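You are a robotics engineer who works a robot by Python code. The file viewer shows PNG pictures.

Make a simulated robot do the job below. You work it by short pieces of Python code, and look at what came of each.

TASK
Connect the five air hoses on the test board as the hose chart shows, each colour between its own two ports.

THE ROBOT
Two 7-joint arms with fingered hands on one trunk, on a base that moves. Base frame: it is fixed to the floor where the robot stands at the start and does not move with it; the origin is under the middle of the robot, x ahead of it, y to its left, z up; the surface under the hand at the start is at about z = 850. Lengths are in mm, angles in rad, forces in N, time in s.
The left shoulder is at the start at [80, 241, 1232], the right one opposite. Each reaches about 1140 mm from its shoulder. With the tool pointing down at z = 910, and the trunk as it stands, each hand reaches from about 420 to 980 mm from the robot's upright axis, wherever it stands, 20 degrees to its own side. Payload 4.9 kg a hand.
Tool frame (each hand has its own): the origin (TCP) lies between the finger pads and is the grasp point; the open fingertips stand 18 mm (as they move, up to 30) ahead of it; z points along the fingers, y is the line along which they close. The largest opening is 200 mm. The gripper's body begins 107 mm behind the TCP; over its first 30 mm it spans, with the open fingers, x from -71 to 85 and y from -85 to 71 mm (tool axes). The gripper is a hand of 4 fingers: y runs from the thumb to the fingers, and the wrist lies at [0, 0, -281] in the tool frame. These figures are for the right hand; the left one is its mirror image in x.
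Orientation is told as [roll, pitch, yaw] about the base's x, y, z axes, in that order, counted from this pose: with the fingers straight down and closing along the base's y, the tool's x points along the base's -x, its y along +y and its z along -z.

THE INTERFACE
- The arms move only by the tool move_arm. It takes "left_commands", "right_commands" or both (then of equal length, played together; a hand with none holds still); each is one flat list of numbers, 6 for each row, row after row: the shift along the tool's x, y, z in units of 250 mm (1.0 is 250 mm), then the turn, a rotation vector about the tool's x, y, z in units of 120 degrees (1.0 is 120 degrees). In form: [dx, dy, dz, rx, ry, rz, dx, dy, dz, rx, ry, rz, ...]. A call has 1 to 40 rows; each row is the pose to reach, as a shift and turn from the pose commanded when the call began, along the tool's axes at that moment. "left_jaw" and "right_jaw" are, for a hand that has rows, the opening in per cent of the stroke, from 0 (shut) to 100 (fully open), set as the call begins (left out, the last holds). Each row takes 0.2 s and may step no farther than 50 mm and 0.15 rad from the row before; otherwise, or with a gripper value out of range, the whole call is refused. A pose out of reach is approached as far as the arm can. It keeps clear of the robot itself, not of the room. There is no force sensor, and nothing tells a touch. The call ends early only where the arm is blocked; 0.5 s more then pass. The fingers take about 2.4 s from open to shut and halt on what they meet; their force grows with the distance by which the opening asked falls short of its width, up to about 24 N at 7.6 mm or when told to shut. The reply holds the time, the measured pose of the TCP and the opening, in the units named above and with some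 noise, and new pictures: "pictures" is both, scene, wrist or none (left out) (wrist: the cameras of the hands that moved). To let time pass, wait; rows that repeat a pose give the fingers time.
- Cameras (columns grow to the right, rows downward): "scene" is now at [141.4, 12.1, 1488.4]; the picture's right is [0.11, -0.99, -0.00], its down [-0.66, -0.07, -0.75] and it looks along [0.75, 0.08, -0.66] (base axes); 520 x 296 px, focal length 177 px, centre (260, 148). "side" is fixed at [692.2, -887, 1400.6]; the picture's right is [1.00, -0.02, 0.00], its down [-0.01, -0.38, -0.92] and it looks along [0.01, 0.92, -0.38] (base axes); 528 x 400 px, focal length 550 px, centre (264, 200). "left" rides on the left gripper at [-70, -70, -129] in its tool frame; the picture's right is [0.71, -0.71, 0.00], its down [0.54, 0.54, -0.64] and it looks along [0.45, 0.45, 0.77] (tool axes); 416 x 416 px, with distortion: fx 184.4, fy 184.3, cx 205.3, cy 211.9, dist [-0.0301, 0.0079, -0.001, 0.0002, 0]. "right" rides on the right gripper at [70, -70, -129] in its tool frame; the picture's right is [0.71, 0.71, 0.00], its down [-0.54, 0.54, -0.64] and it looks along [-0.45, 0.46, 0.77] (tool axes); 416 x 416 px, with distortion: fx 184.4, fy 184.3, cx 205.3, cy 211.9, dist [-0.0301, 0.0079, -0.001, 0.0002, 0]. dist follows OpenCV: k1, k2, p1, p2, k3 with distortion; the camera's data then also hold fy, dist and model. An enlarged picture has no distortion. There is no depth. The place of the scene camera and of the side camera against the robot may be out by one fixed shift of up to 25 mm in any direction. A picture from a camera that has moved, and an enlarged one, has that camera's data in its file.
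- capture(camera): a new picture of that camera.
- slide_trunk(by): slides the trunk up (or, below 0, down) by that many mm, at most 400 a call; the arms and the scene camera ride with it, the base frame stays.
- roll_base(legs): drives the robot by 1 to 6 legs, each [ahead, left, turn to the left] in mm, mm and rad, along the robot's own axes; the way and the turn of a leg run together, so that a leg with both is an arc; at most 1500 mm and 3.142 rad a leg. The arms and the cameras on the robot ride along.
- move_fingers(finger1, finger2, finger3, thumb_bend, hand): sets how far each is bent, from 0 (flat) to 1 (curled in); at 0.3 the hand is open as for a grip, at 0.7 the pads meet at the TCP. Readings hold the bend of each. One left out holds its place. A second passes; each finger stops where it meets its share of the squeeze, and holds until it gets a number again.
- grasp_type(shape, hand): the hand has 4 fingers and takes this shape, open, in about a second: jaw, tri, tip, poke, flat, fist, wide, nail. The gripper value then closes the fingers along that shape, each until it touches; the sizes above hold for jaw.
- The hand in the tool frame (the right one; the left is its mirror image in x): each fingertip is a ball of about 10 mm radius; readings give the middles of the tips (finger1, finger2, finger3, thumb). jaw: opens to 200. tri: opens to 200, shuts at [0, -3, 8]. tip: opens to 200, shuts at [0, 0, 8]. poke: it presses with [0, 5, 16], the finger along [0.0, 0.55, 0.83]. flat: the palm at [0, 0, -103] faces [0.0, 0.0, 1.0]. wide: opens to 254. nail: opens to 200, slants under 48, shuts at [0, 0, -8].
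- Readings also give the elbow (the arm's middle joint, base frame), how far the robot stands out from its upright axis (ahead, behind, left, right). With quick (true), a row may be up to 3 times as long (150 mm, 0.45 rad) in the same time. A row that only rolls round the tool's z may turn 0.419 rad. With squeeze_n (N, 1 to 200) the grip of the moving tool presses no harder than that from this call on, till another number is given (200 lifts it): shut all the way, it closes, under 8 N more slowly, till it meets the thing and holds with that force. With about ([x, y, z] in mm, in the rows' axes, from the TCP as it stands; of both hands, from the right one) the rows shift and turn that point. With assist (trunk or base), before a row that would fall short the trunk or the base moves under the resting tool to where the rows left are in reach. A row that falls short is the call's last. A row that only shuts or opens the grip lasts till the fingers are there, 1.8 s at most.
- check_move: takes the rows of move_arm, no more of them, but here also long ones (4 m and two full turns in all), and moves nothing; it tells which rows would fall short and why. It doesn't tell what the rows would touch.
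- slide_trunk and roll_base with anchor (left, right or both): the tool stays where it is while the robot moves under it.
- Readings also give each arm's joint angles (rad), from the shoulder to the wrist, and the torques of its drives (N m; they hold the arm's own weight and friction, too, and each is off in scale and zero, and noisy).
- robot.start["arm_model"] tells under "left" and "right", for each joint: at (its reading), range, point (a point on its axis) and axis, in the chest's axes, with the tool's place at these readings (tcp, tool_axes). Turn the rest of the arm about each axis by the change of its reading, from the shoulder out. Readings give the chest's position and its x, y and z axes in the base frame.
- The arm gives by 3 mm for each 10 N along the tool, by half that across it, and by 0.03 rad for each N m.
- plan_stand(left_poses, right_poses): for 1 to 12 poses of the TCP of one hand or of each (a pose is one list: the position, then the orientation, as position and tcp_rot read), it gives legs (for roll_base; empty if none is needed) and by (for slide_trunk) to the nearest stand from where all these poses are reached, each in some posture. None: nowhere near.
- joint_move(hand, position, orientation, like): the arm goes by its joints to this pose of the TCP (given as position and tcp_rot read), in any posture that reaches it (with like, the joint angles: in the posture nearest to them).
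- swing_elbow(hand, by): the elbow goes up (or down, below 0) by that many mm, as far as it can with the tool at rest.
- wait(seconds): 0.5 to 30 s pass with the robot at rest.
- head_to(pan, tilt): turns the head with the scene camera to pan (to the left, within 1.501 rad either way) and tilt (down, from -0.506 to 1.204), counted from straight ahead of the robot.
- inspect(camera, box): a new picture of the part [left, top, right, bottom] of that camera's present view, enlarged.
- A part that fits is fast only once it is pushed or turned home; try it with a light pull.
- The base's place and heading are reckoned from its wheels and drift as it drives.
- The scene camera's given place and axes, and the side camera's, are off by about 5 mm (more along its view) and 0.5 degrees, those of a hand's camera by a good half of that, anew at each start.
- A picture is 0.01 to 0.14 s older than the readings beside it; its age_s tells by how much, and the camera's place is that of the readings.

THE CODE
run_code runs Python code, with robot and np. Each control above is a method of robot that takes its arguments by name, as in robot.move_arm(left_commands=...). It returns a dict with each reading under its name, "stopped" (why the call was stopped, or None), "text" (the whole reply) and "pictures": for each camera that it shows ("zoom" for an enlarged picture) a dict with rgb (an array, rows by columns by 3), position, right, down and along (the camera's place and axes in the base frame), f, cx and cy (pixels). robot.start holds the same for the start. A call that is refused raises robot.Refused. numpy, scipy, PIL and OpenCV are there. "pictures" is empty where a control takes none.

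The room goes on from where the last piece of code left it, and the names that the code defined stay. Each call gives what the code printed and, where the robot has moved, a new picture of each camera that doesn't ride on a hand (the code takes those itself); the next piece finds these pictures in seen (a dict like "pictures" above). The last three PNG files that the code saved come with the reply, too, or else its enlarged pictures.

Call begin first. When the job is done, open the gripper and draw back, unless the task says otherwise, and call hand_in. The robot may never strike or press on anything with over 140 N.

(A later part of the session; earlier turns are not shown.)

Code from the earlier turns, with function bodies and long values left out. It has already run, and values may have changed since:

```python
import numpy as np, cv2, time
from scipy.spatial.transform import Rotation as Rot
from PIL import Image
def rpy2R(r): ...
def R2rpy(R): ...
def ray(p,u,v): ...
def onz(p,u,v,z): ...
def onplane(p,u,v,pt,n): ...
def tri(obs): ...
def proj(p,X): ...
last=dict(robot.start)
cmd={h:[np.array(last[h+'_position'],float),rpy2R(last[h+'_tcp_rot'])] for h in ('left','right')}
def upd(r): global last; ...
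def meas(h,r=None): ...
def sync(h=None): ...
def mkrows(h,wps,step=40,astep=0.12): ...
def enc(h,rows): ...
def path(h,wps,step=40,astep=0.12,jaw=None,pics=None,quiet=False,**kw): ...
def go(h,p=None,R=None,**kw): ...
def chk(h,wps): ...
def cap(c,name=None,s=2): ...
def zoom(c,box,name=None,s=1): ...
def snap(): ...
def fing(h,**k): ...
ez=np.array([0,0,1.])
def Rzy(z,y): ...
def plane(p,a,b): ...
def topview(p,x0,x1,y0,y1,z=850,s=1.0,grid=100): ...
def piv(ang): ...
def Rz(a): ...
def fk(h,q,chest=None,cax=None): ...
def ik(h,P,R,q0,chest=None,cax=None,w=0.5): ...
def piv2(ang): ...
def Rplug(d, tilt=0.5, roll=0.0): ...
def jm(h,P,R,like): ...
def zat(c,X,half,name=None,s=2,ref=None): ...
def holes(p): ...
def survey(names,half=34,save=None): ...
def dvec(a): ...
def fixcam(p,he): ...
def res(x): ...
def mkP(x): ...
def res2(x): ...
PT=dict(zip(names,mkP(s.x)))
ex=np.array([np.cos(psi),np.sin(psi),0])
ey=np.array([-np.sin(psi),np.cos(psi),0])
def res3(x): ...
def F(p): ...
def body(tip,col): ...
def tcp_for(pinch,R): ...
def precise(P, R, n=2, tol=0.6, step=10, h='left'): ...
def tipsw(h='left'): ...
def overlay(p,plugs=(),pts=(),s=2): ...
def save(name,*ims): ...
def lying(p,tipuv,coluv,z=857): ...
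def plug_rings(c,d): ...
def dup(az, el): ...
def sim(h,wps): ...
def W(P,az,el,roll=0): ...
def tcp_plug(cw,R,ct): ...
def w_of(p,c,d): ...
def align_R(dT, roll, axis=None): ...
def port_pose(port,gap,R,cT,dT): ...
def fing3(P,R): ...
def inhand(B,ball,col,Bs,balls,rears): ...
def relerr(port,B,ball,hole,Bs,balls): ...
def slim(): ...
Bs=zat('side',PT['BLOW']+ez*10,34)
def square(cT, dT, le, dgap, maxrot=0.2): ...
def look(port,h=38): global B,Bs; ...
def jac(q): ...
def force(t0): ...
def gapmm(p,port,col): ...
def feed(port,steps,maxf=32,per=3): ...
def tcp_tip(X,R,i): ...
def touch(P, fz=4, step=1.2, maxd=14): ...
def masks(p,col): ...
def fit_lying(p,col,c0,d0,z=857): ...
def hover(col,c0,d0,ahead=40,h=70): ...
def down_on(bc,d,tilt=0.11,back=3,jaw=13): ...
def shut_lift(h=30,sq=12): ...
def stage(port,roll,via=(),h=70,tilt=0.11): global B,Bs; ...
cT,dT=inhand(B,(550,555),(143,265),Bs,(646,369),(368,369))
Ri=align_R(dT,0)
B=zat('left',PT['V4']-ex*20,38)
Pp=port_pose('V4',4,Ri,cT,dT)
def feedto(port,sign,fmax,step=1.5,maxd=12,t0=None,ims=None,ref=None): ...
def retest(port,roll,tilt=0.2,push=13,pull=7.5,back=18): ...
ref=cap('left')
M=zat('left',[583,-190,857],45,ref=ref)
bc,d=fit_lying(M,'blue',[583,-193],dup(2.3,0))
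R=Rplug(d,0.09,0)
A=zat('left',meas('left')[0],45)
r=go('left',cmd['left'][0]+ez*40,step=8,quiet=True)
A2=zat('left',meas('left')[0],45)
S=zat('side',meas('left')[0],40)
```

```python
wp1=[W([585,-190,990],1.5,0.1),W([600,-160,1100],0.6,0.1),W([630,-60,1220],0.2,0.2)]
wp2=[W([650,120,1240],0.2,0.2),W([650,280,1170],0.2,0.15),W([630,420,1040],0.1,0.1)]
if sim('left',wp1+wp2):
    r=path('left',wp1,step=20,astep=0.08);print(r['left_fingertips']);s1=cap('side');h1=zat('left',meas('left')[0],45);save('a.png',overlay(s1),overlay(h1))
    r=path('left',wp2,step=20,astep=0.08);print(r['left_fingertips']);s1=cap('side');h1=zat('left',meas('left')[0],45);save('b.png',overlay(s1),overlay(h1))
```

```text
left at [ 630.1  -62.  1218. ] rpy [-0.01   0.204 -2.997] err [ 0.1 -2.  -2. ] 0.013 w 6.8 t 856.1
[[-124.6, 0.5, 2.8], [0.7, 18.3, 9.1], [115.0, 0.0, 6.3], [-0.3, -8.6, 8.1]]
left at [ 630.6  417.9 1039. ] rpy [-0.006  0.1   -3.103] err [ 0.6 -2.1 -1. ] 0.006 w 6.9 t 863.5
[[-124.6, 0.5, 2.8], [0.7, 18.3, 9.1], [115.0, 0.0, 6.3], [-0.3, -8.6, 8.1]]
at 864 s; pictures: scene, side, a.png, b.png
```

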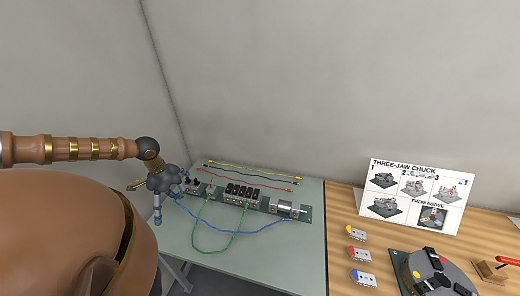

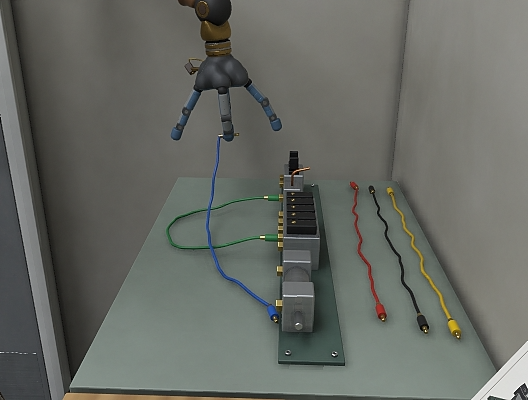

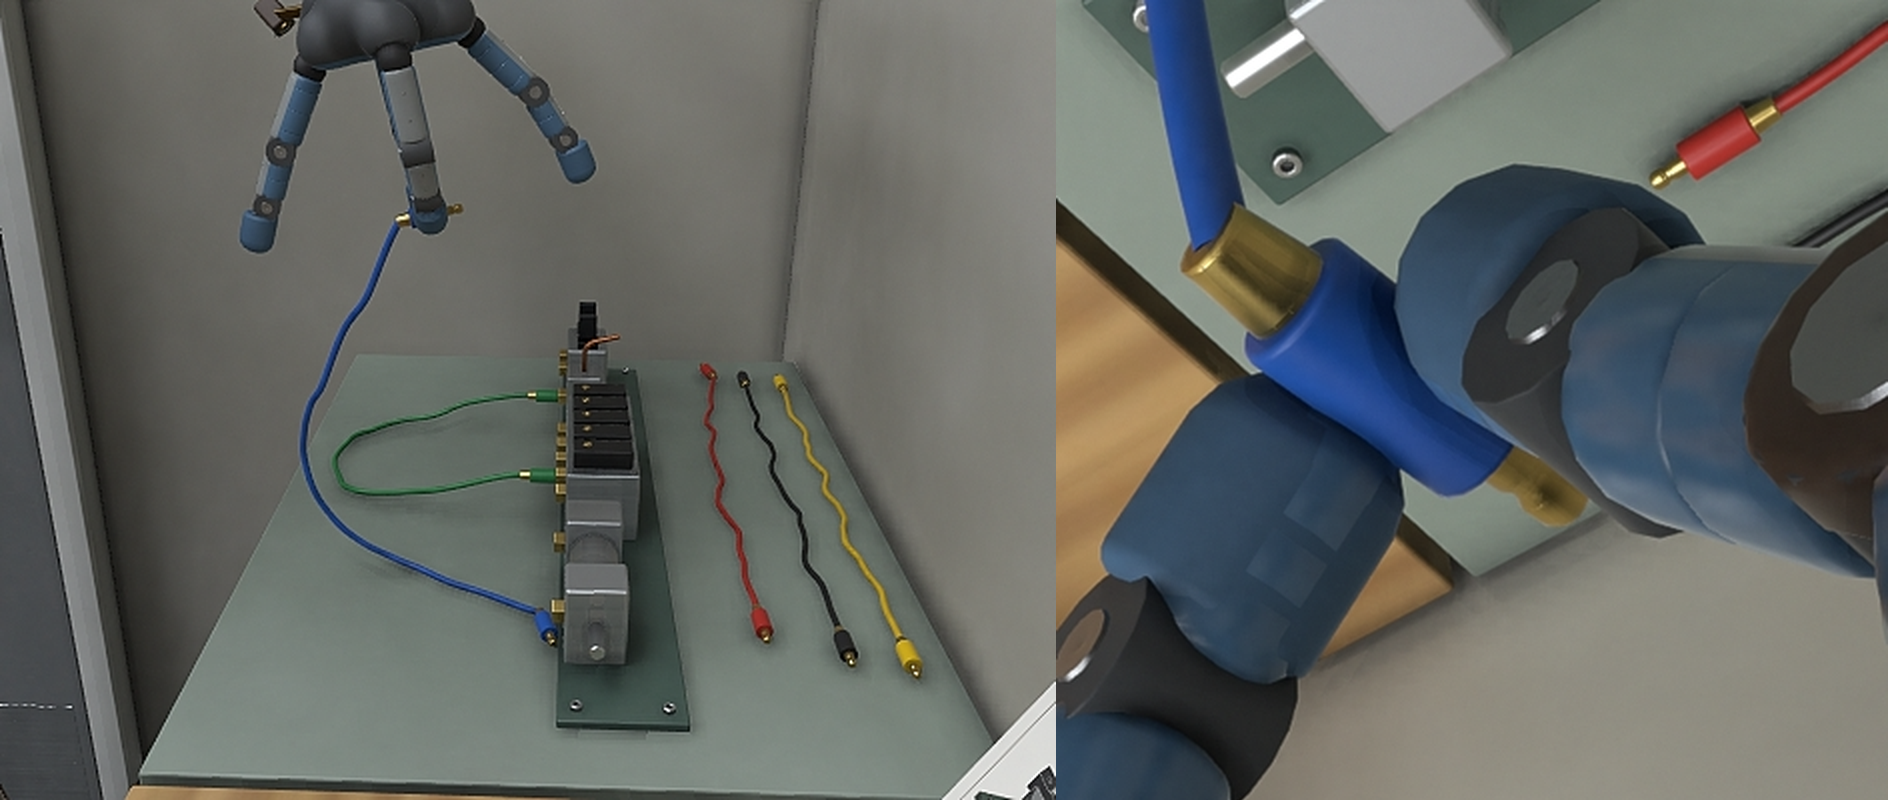

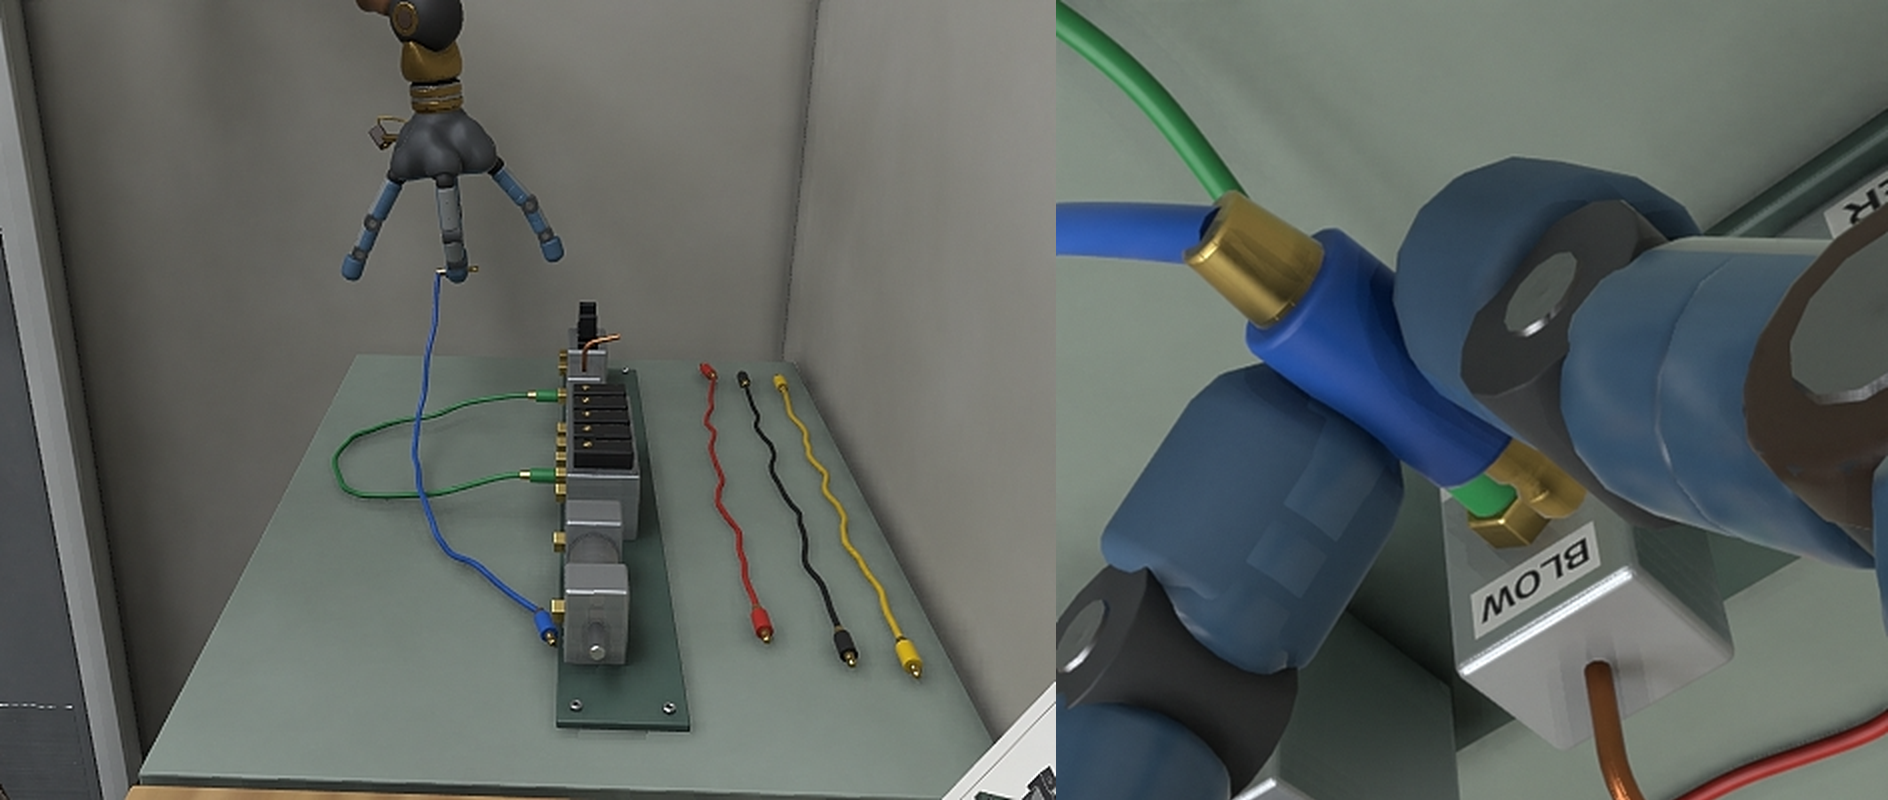

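```python
r=go('left',squeeze_n=200,quiet=True);r=upd(robot.wait(seconds=1.5));print(r['left_fingertips'],r['left_gripper_width'])
stage('OPEN',-0.08,h=60)
```

```text
[[-116.6, 0.2, 6.2], [0.3, 17.5, 8.9], [115.4, -0.1, 6.5], [-0.5, -8.0, 7.9]] 6.4
{'finger1': 0.0, 'finger3': 0.0} [[-137.3, 0.3, -9.1], [0.3, 17.5, 8.9], [138.7, 0.5, -9.9], [-0.5, -8.0, 7.9]] [0.11, 0.66, 0.05, 0.7] 124.6
left at [723.6 468.5 961.4] rpy [-0.081  0.109  3.075] err [ 1.803 -0.858 -1.44 ] 0.003 w 124.6 t 870.1
[[-137.3, 0.3, -9.1], [0.3, 17.5, 8.9], [138.7, 0.5, -9.9], [-0.5, -8.0, 7.9]] [1.646, 1.71, -2.14, 1.838, 1.415, -0.916, -1.094] [358.1, 561.1, 1470.2]
at 871 s; pictures: scene, side, a.png
```

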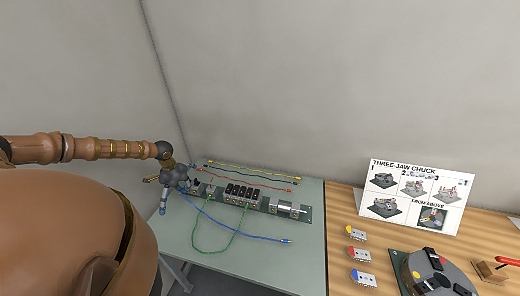

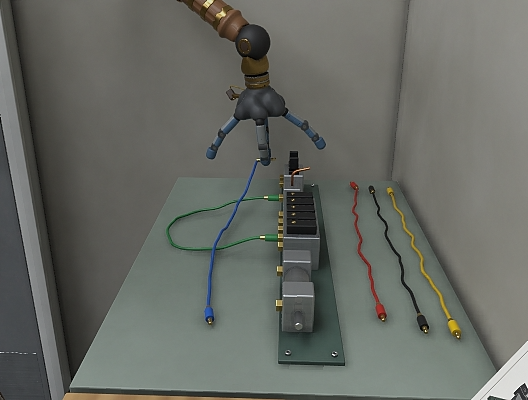

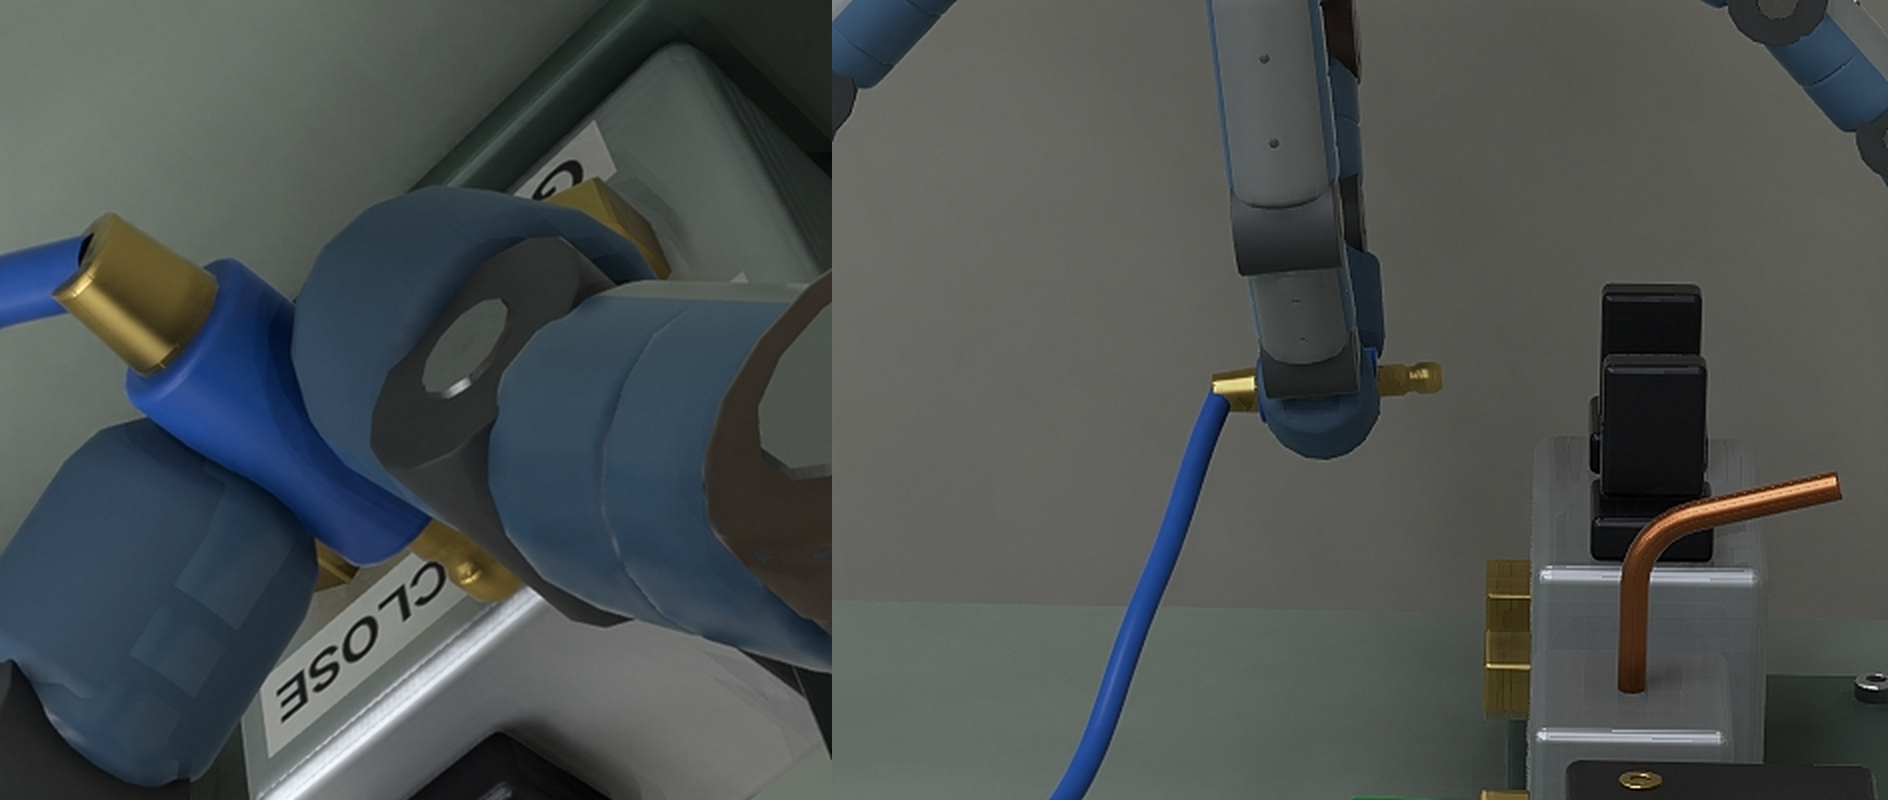

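```python
def descend(port,roll,gap=5,h0=40):
    global Ri,Pp
    Ri=align_R(dT,roll);Pp=port_pose(port,gap,Ri,cT,dT);up=Rot.from_rotvec(-ex*roll).as_matrix()@ez
    print('tilt',round(Ri[2,0],3),'f3',fing3(Pp,Ri))
    r=path('left',[(Pp+up*h0,Ri),(Pp+up*15,Ri)],step=10,astep=0.04,quiet=True);r=upd(robot.wait(seconds=0.5));t0=np.array(last['left_joint torques'])
    r=go('left',Pp+up*2,Ri,step=4,quiet=True);r=upd(robot.wait(seconds=0.5));f=force(t0);print('F',np.round(f,1),r['left_fingertips'])
    if np.linalg.norm(f)<3.5: precise(Pp,Ri,n=2)
    look(port)
cT,dT=inhand(B,(487,570),(85,255),Bs,(594,378),(382,391))
descend('OPEN',-0.08)
```

```text
in hand c [-2.24   5.111 14.777] d [0.999 0.009 0.032] miss [0.0, 0.0] world d (board) [ 0.997 -0.013  0.079] plane angle 84.0
tilt 0.032 f3 [[ 782.499  467.654 1009.112]
 [ 827.804  468.253  972.682]
 [ 868.31   469.736  921.993]]
F [ 0.1 -0.4  0.4] [[-137.3, 0.3, -9.1], [0.3, 17.5, 8.9], [138.7, 0.5, -9.9], [-0.5, -8.0, 7.9]]
precise err [-1.67   0.965 -0.063] [ 0.    -0.001  0.001]
at 877 s; pictures: scene, side, a.png
```

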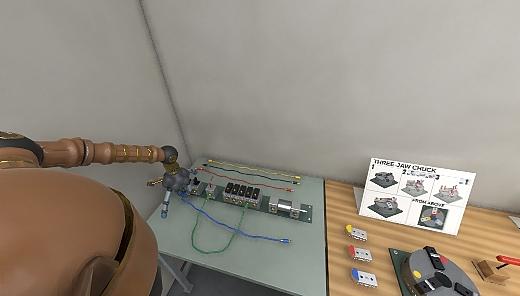

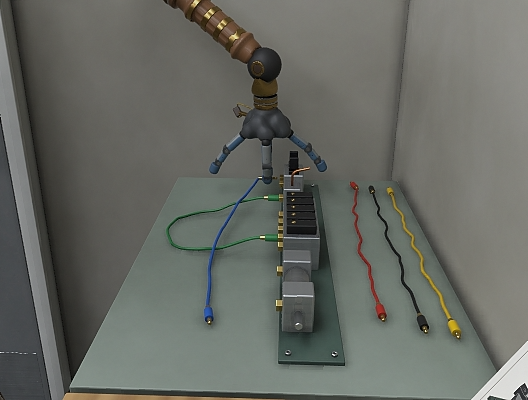

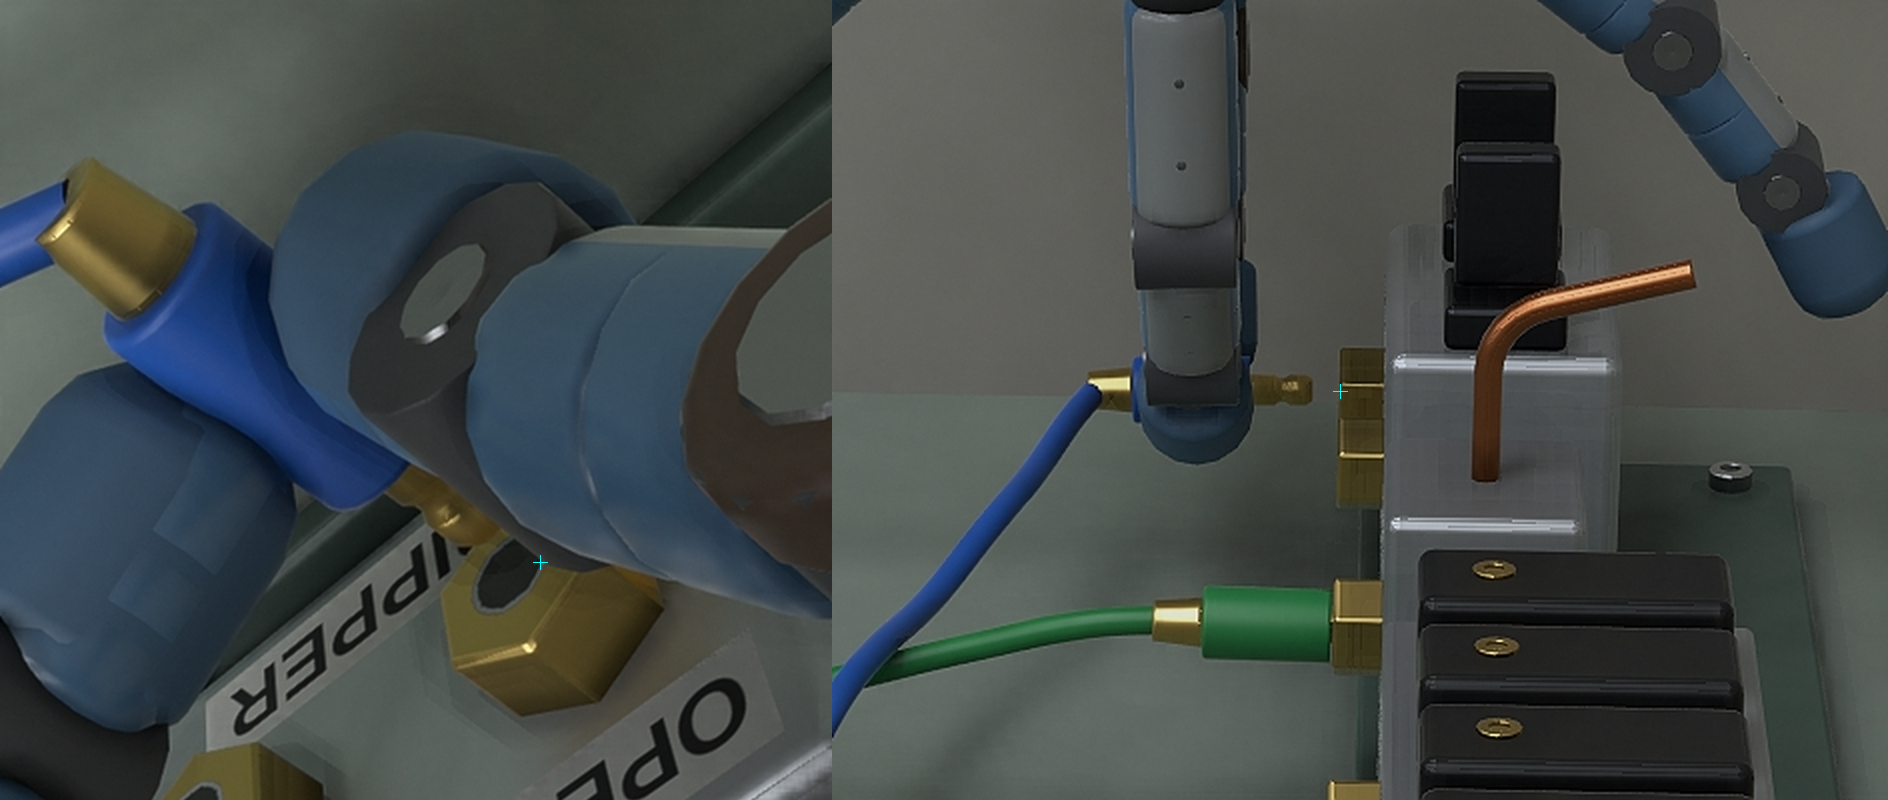

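```python
le,gap=relerr('OPEN',B,(464,514),(507,574),Bs,(1298-832,389))
square(cT,dT,le,gap-2.0)
look('OPEN')
```

```text
hole [759.089 469.862 893.141] [0.8, 0.8] ball [750.368 472.53  893.037] [0.4, 0.4] ball-hole lateral (y,z) [2.229 0.075] gap 5.6
turn 0.001
at 879 s; pictures: scene, side, a.png
```

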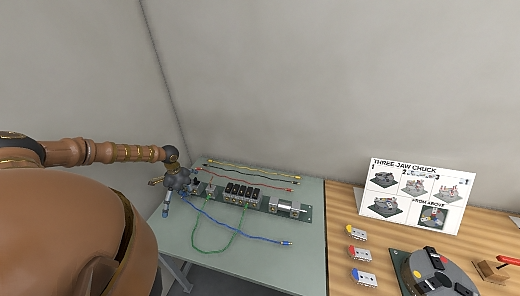

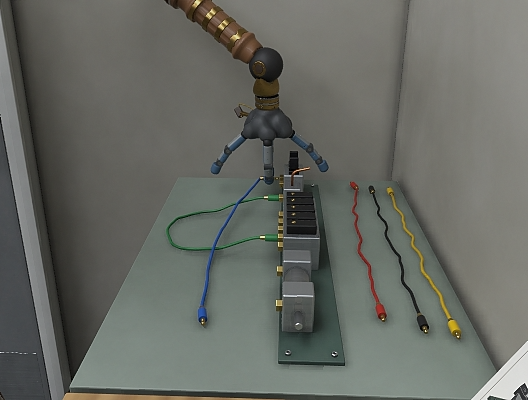

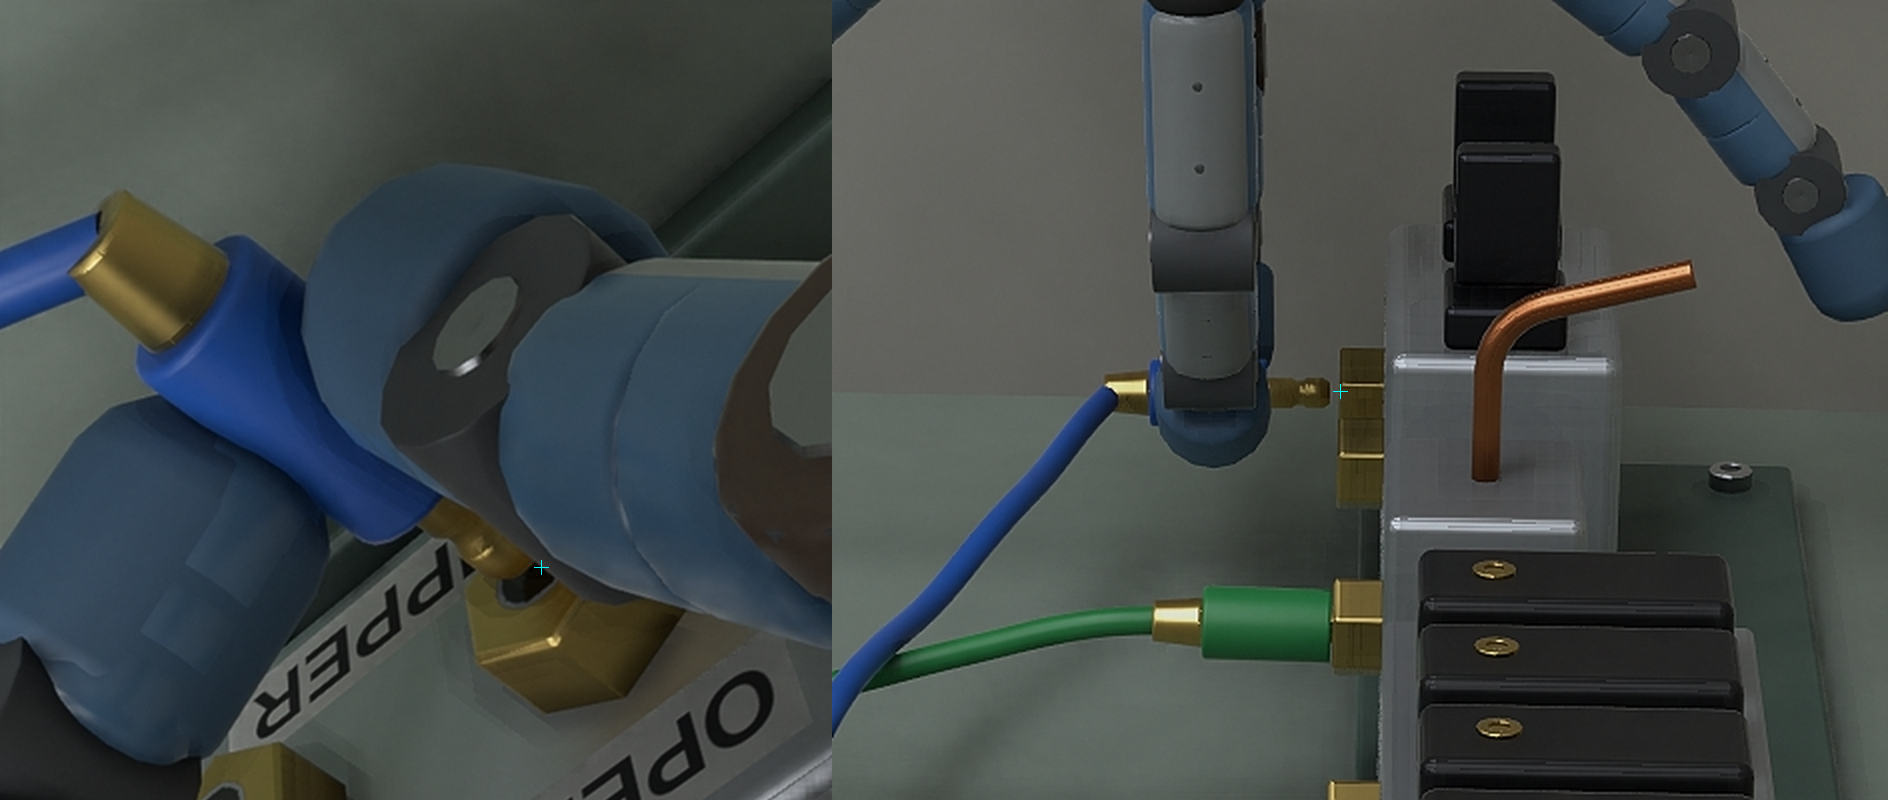

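```python
le,gap=relerr('OPEN',B,(497,546),(527,570),Bs,(1315-832,392))
r=go('left',cmd['left'][0]-le,quiet=True)
feed('OPEN',[3,6,9,12,15,17,19,21,23])
```

```text
hole [759.552 471.724 892.704] [0.4, 0.4] ball [754.631 472.108 892.771] [0.2, 0.2] ball-hole lateral (y,z) [ 0.035 -0.035] gap 1.6
3 moved [ 3.4 -0.7 -0.5] F [0.1 0.2 0.6] [0.3, 17.5, 8.9] [-0.5, -8.0, 7.9]
6 moved [ 5.  -0.6 -0.9] F [ 2.9 -0.7 -0.7] [-0.9, 17.2, 8.4] [-0.5, -8.0, 7.9]
9 moved [ 7.4 -0.2  0. ] F [ 5.4 -0.8 -0.8] [-0.9, 17.2, 8.4] [-0.5, -8.0, 7.9]
12 moved [10.2 -0.2 -1.4] F [ 5.5 -1.1 -1.4] [-0.6, 17.8, 8.1] [-0.5, -8.0, 7.9]
15 moved [11.2  0.5 -0.7] F [ 9.4 -1.5 -1.4] [-2.2, 18.1, 7.5] [-0.5, -8.0, 7.9]
17 moved [13.3 -1.   0.3] F [12.3 -1.9 -2. ] [-2.2, 18.1, 7.5] [-0.5, -8.0, 7.9]
19 moved [13.1  0.6  0.2] F [15.1 -2.7 -4.2] [-3.8, 18.0, 8.0] [-0.5, -8.0, 7.9]
21 moved [16.4  1.2  0.3] F [14.9 -1.7 -5.2] [-4.7, 18.0, 9.1] [0.0, -7.0, 7.3]
23 moved [17.8  1.   0.1] F [16.2 -2.  -5.5] [-5.7, 17.2, 7.6] [0.0, -7.0, 7.3]
at 891 s; pictures: scene, side, b.png, a.png
```

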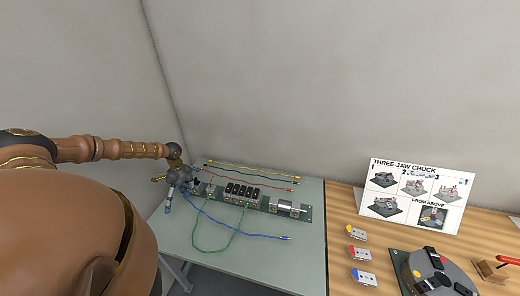

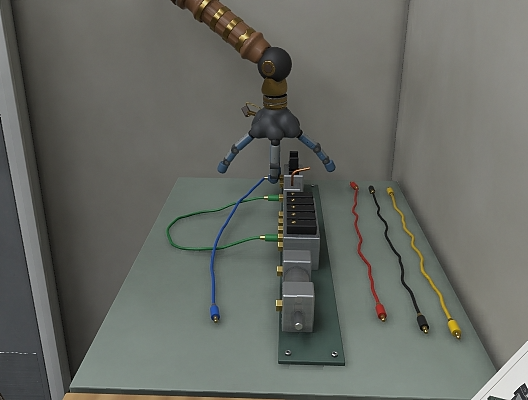

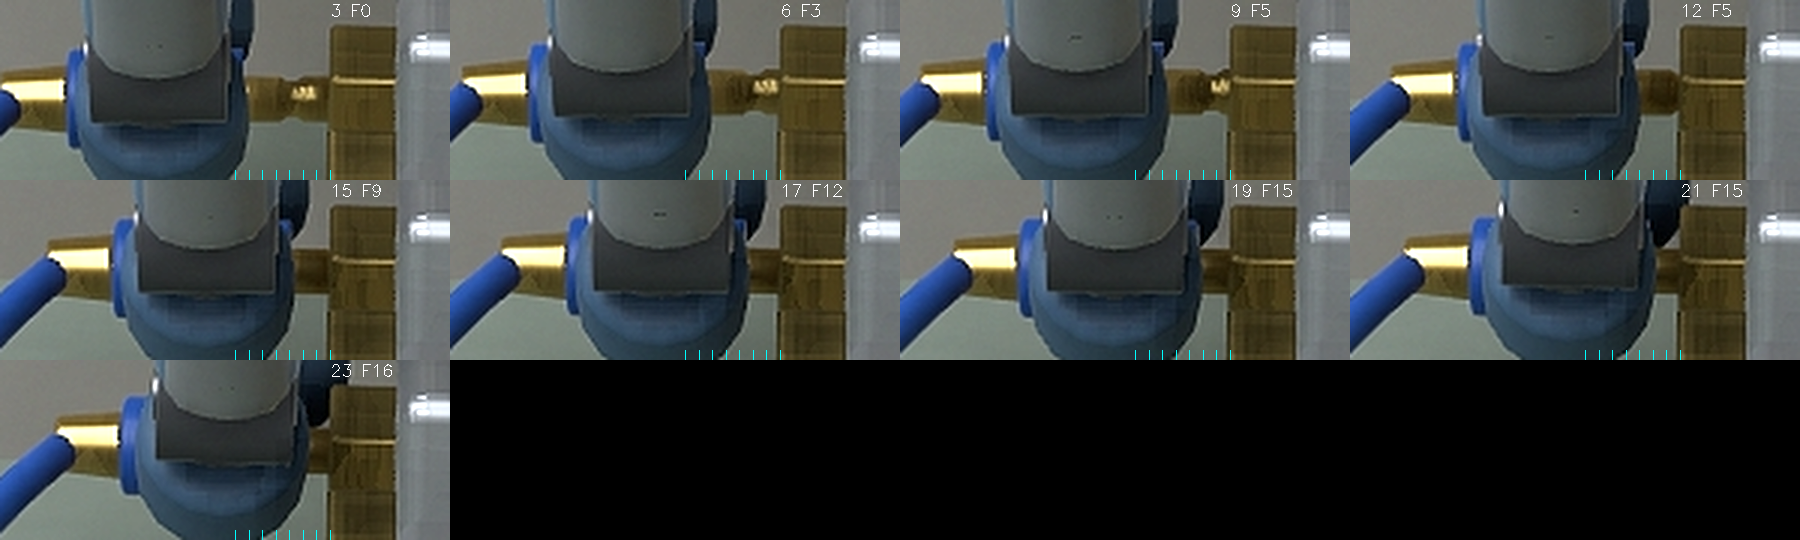

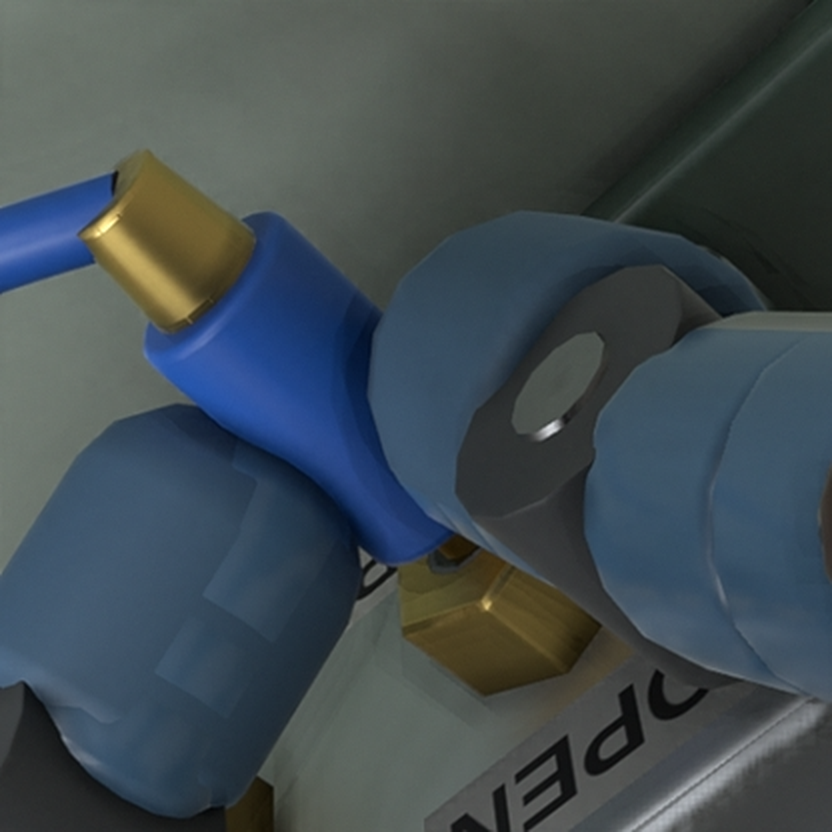

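```python
def regrip(port,roll,back=21,tilt=0.15,relax=7,dy=0,jaw=13):
    if relax: r=go('left',cmd['left'][0]-ex*relax,step=3,quiet=True)
    r=go('left',jaw=jaw,quiet=True);r=upd(robot.wait(seconds=0.5))
    R=Rplug(ex,tilt,roll);P=PT[port]-ex*back+ey*dy-R@np.array([0,0,9.0])
    r=go('left',P,R,step=3,astep=0.03,quiet=True);r=upd(robot.wait(seconds=0.5));precise(P,R,n=2)
    A=zat('left',PT[port]-ex*20,38)
    r=go('left',jaw=0,squeeze_n=200,quiet=True);r=fing('left',finger1=0.0,finger3=0.0)
    save('c.png',overlay(A),overlay(zat('left',PT[port]-ex*20,38)))
regrip('OPEN',-0.08,dy=-1)
feed('OPEN',[2,4,6,8,10,12],maxf=19)
```

```text
precise err [ 0.85  -0.938  0.568] [0.002 0.001 0.005]
{'finger1': 0.0, 'finger3': 0.0} [[-140.0, -0.6, -10.0], [-0.1, 14.9, 7.1], [138.4, -0.6, -7.9], [0.1, -13.0, 6.8]] [0.01, 0.69, 0.11, 0.68] 126.8
2 moved [0.5 0.  0. ] F [ 4.2  0.2 -0.4] [-0.1, 14.9, 7.1] [0.1, -13.0, 6.8]
4 moved [ 1.2  1.8 -0.2] F [ 8.1  0.4 -1.3] [-1.5, 15.2, 6.9] [0.1, -13.0, 6.8]
6 moved [ 3.   0.7 -0.7] F [11.7 -0.5 -1.2] [-1.8, 15.1, 6.9] [0.1, -13.0, 6.8]
8 moved [ 1.8  1.7 -0.3] F [14.4 -1.3 -1.9] [-2.0, 14.0, 6.9] [0.1, -13.0, 6.8]
10 moved [ 3.6  1.6 -0.2] F [15.4 -1.3 -1.2] [-3.1, 14.0, 7.3] [0.1, -13.0, 6.8]
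12 moved [ 5.7  3.4 -0.8] F [17.2 -1.5 -1. ] [-4.8, 14.4, 6.0] [0.0, -13.1, 8.2]
at 910 s; pictures: scene, side, c.png, b.png, a.png
```

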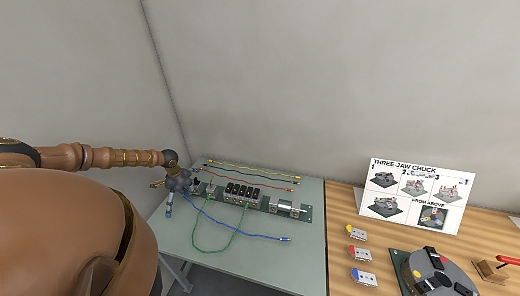

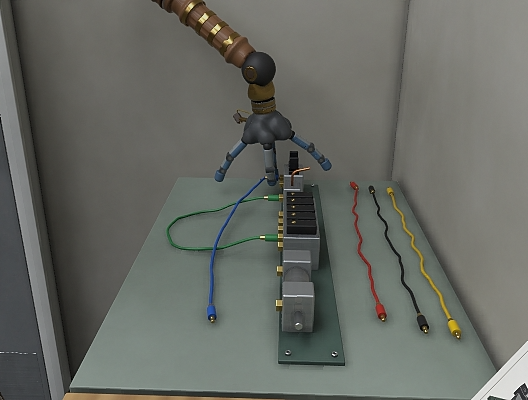

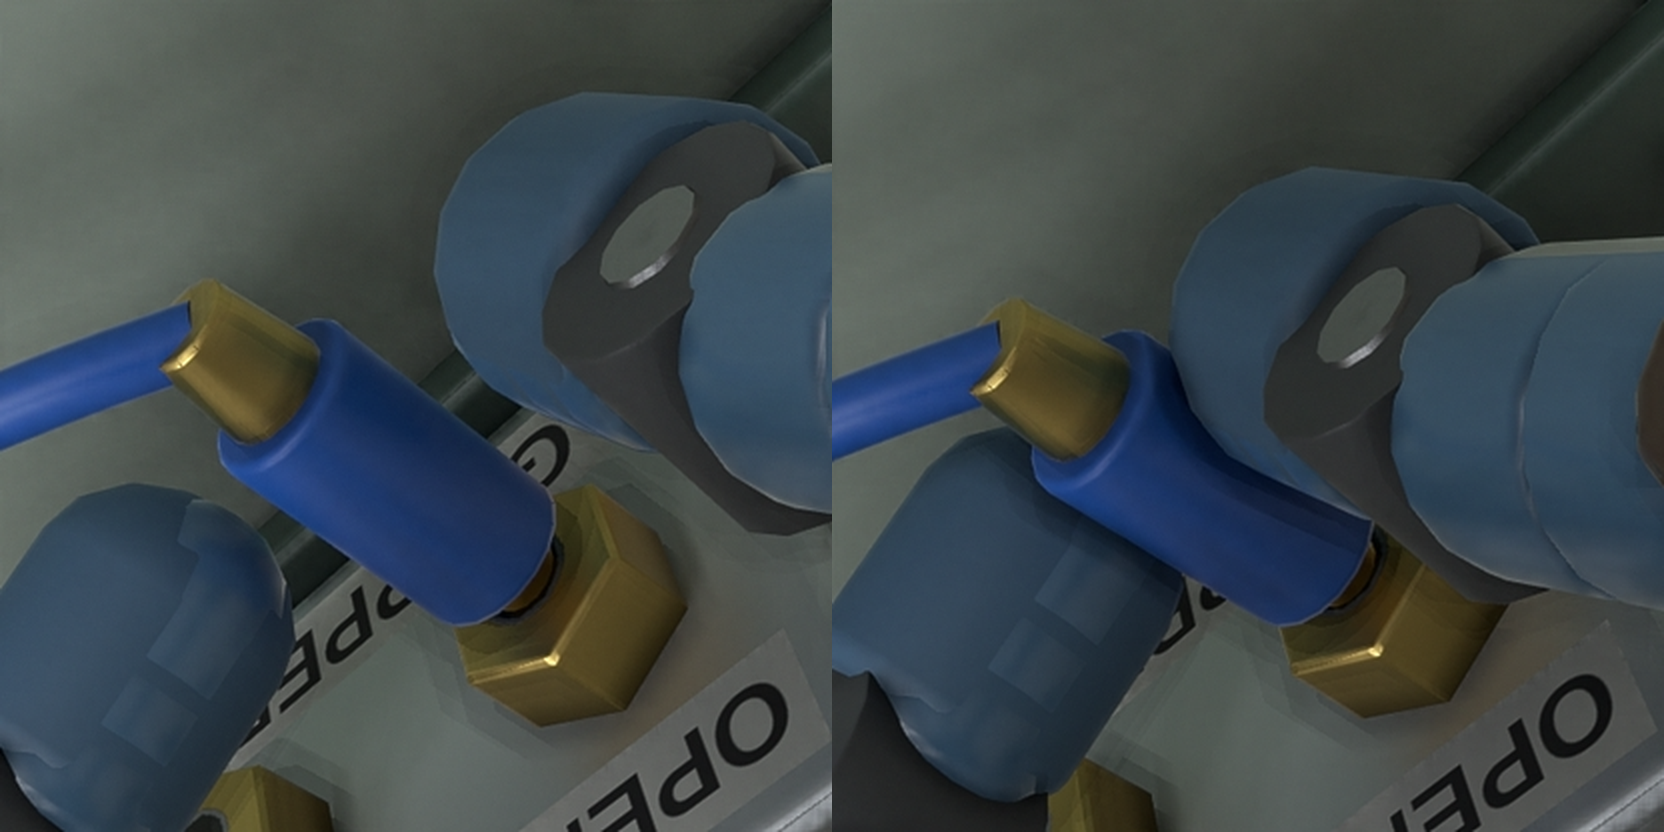

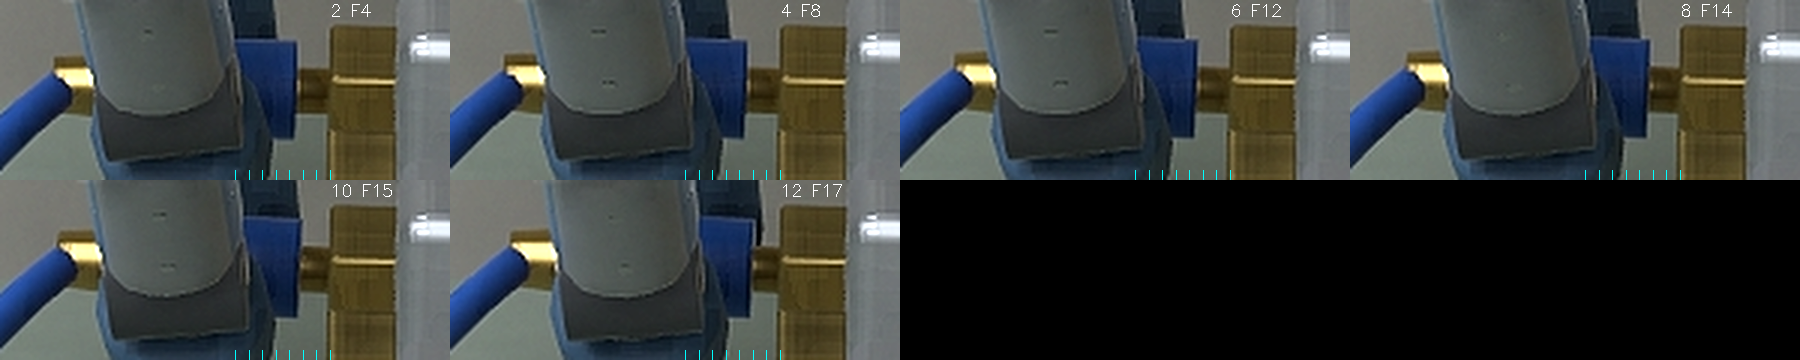

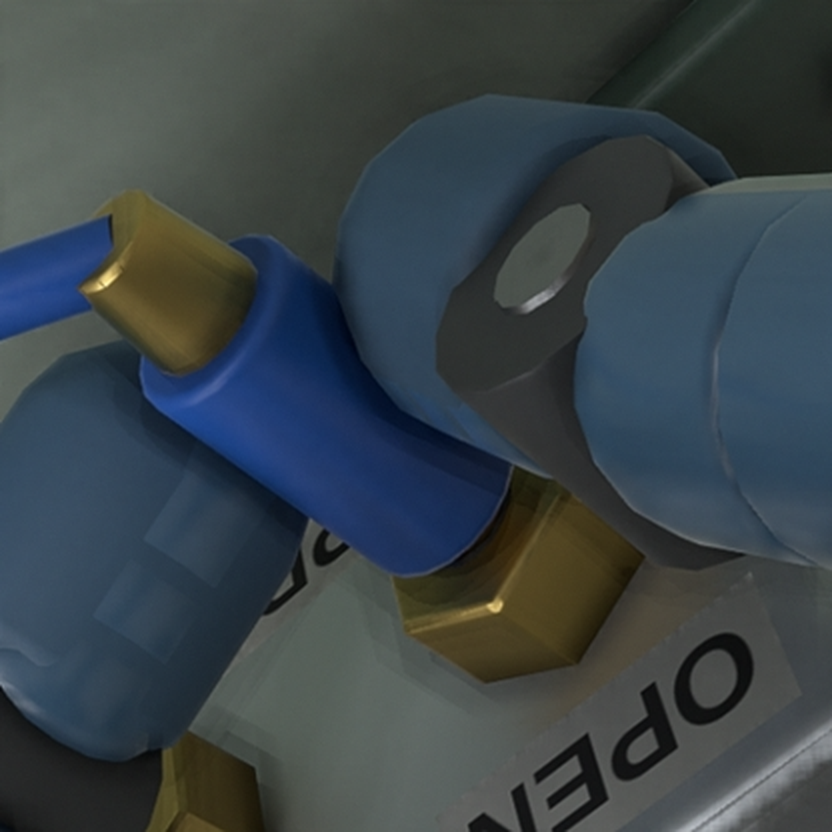

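```python
r=go('left',cmd['left'][0]-ey*1.5,quiet=True)
feed('OPEN',[1.5,3,4.5,6],maxf=7)
```

```text
1.5 moved [ 2.1 -0.9 -1.8] F [-0.7 -0.5  0.1] [-4.0, 13.6, 6.0] [-0.1, -14.4, 7.0]
3 moved [ 1.3 -0.7  0.7] F [ 1.3 -0.5  2.2] [-4.0, 13.6, 6.0] [-0.1, -14.4, 7.0]
4.5 moved [ 1.7 -0.6  0.4] F [4.  0.3 0.9] [-5.0, 14.4, 6.0] [-0.3, -12.4, 8.6]
6 moved [ 2.4 -0.8 -0.2] F [5.  1.5 1.3] [-6.9, 14.3, 6.3] [-0.3, -12.4, 8.6]
at 915 s; pictures: scene, side, b.png, a.png
```

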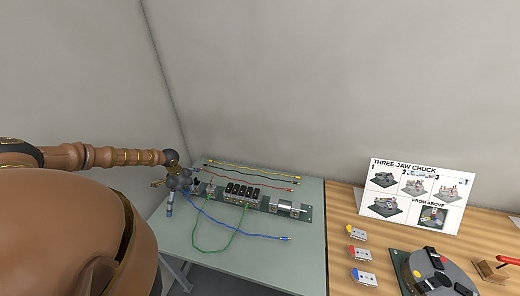

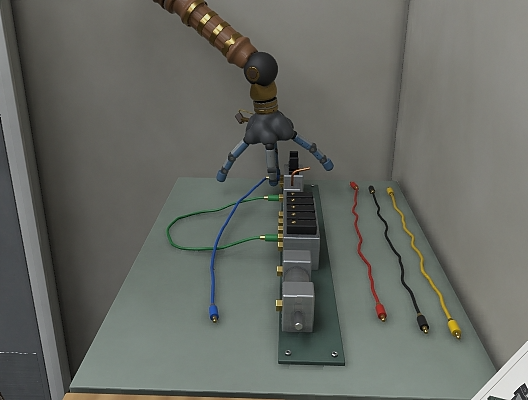

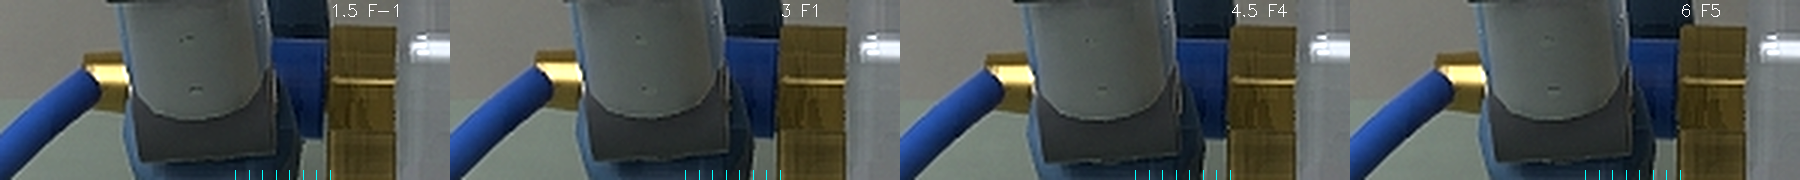

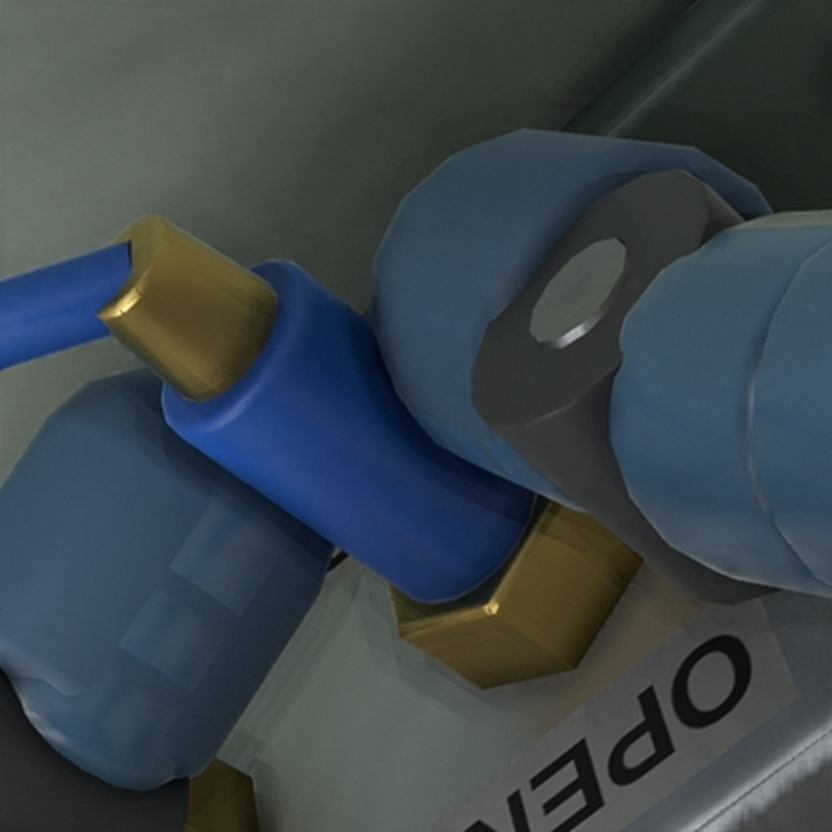

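```python
def pull_release(port,relax=9,pull=4.5,jaw=13,roll=0,rise=60):
    r=go('left',cmd['left'][0]-ex*relax,step=3,quiet=True);r=upd(robot.wait(seconds=0.5));print('neutral',r['left_fingertips'][1],r['left_fingertips'][3])
    t0=np.array(last['left_joint torques']);ims=[];ref=cap('side');c0=cmd['left'][0].copy()
    feedto(port,-1,8,t0=t0,ims=ims,ref=ref,maxd=pull+3)
    r=go('left',c0-ex*1,step=3,quiet=True)
    r=go('left',jaw=jaw,quiet=True);r=upd(robot.wait(seconds=0.5))
    r=go('left',cmd['left'][0]-cmd['left'][1][:,2]*rise,step=8,quiet=True)
    save('b.png',*ims);look(port)
pull_release('OPEN',relax=11)
```

```text
neutral [-4.8, 14.2, 4.9] [0.0, -13.8, 7.9]
  -1.5 F [-3.   0.3  0.1] [-3.7, 14.1, 5.7] [0.0, -13.8, 7.9]
  -3.0 F [-6.4  0.8  0.7] [-3.7, 14.1, 5.7] [0.0, -13.8, 7.9]
  -4.5 F [-8.6  0.5  1.1] [-1.7, 14.6, 5.7] [0.0, -13.8, 7.9]
at 927 s; pictures: scene, side, b.png, a.png
```

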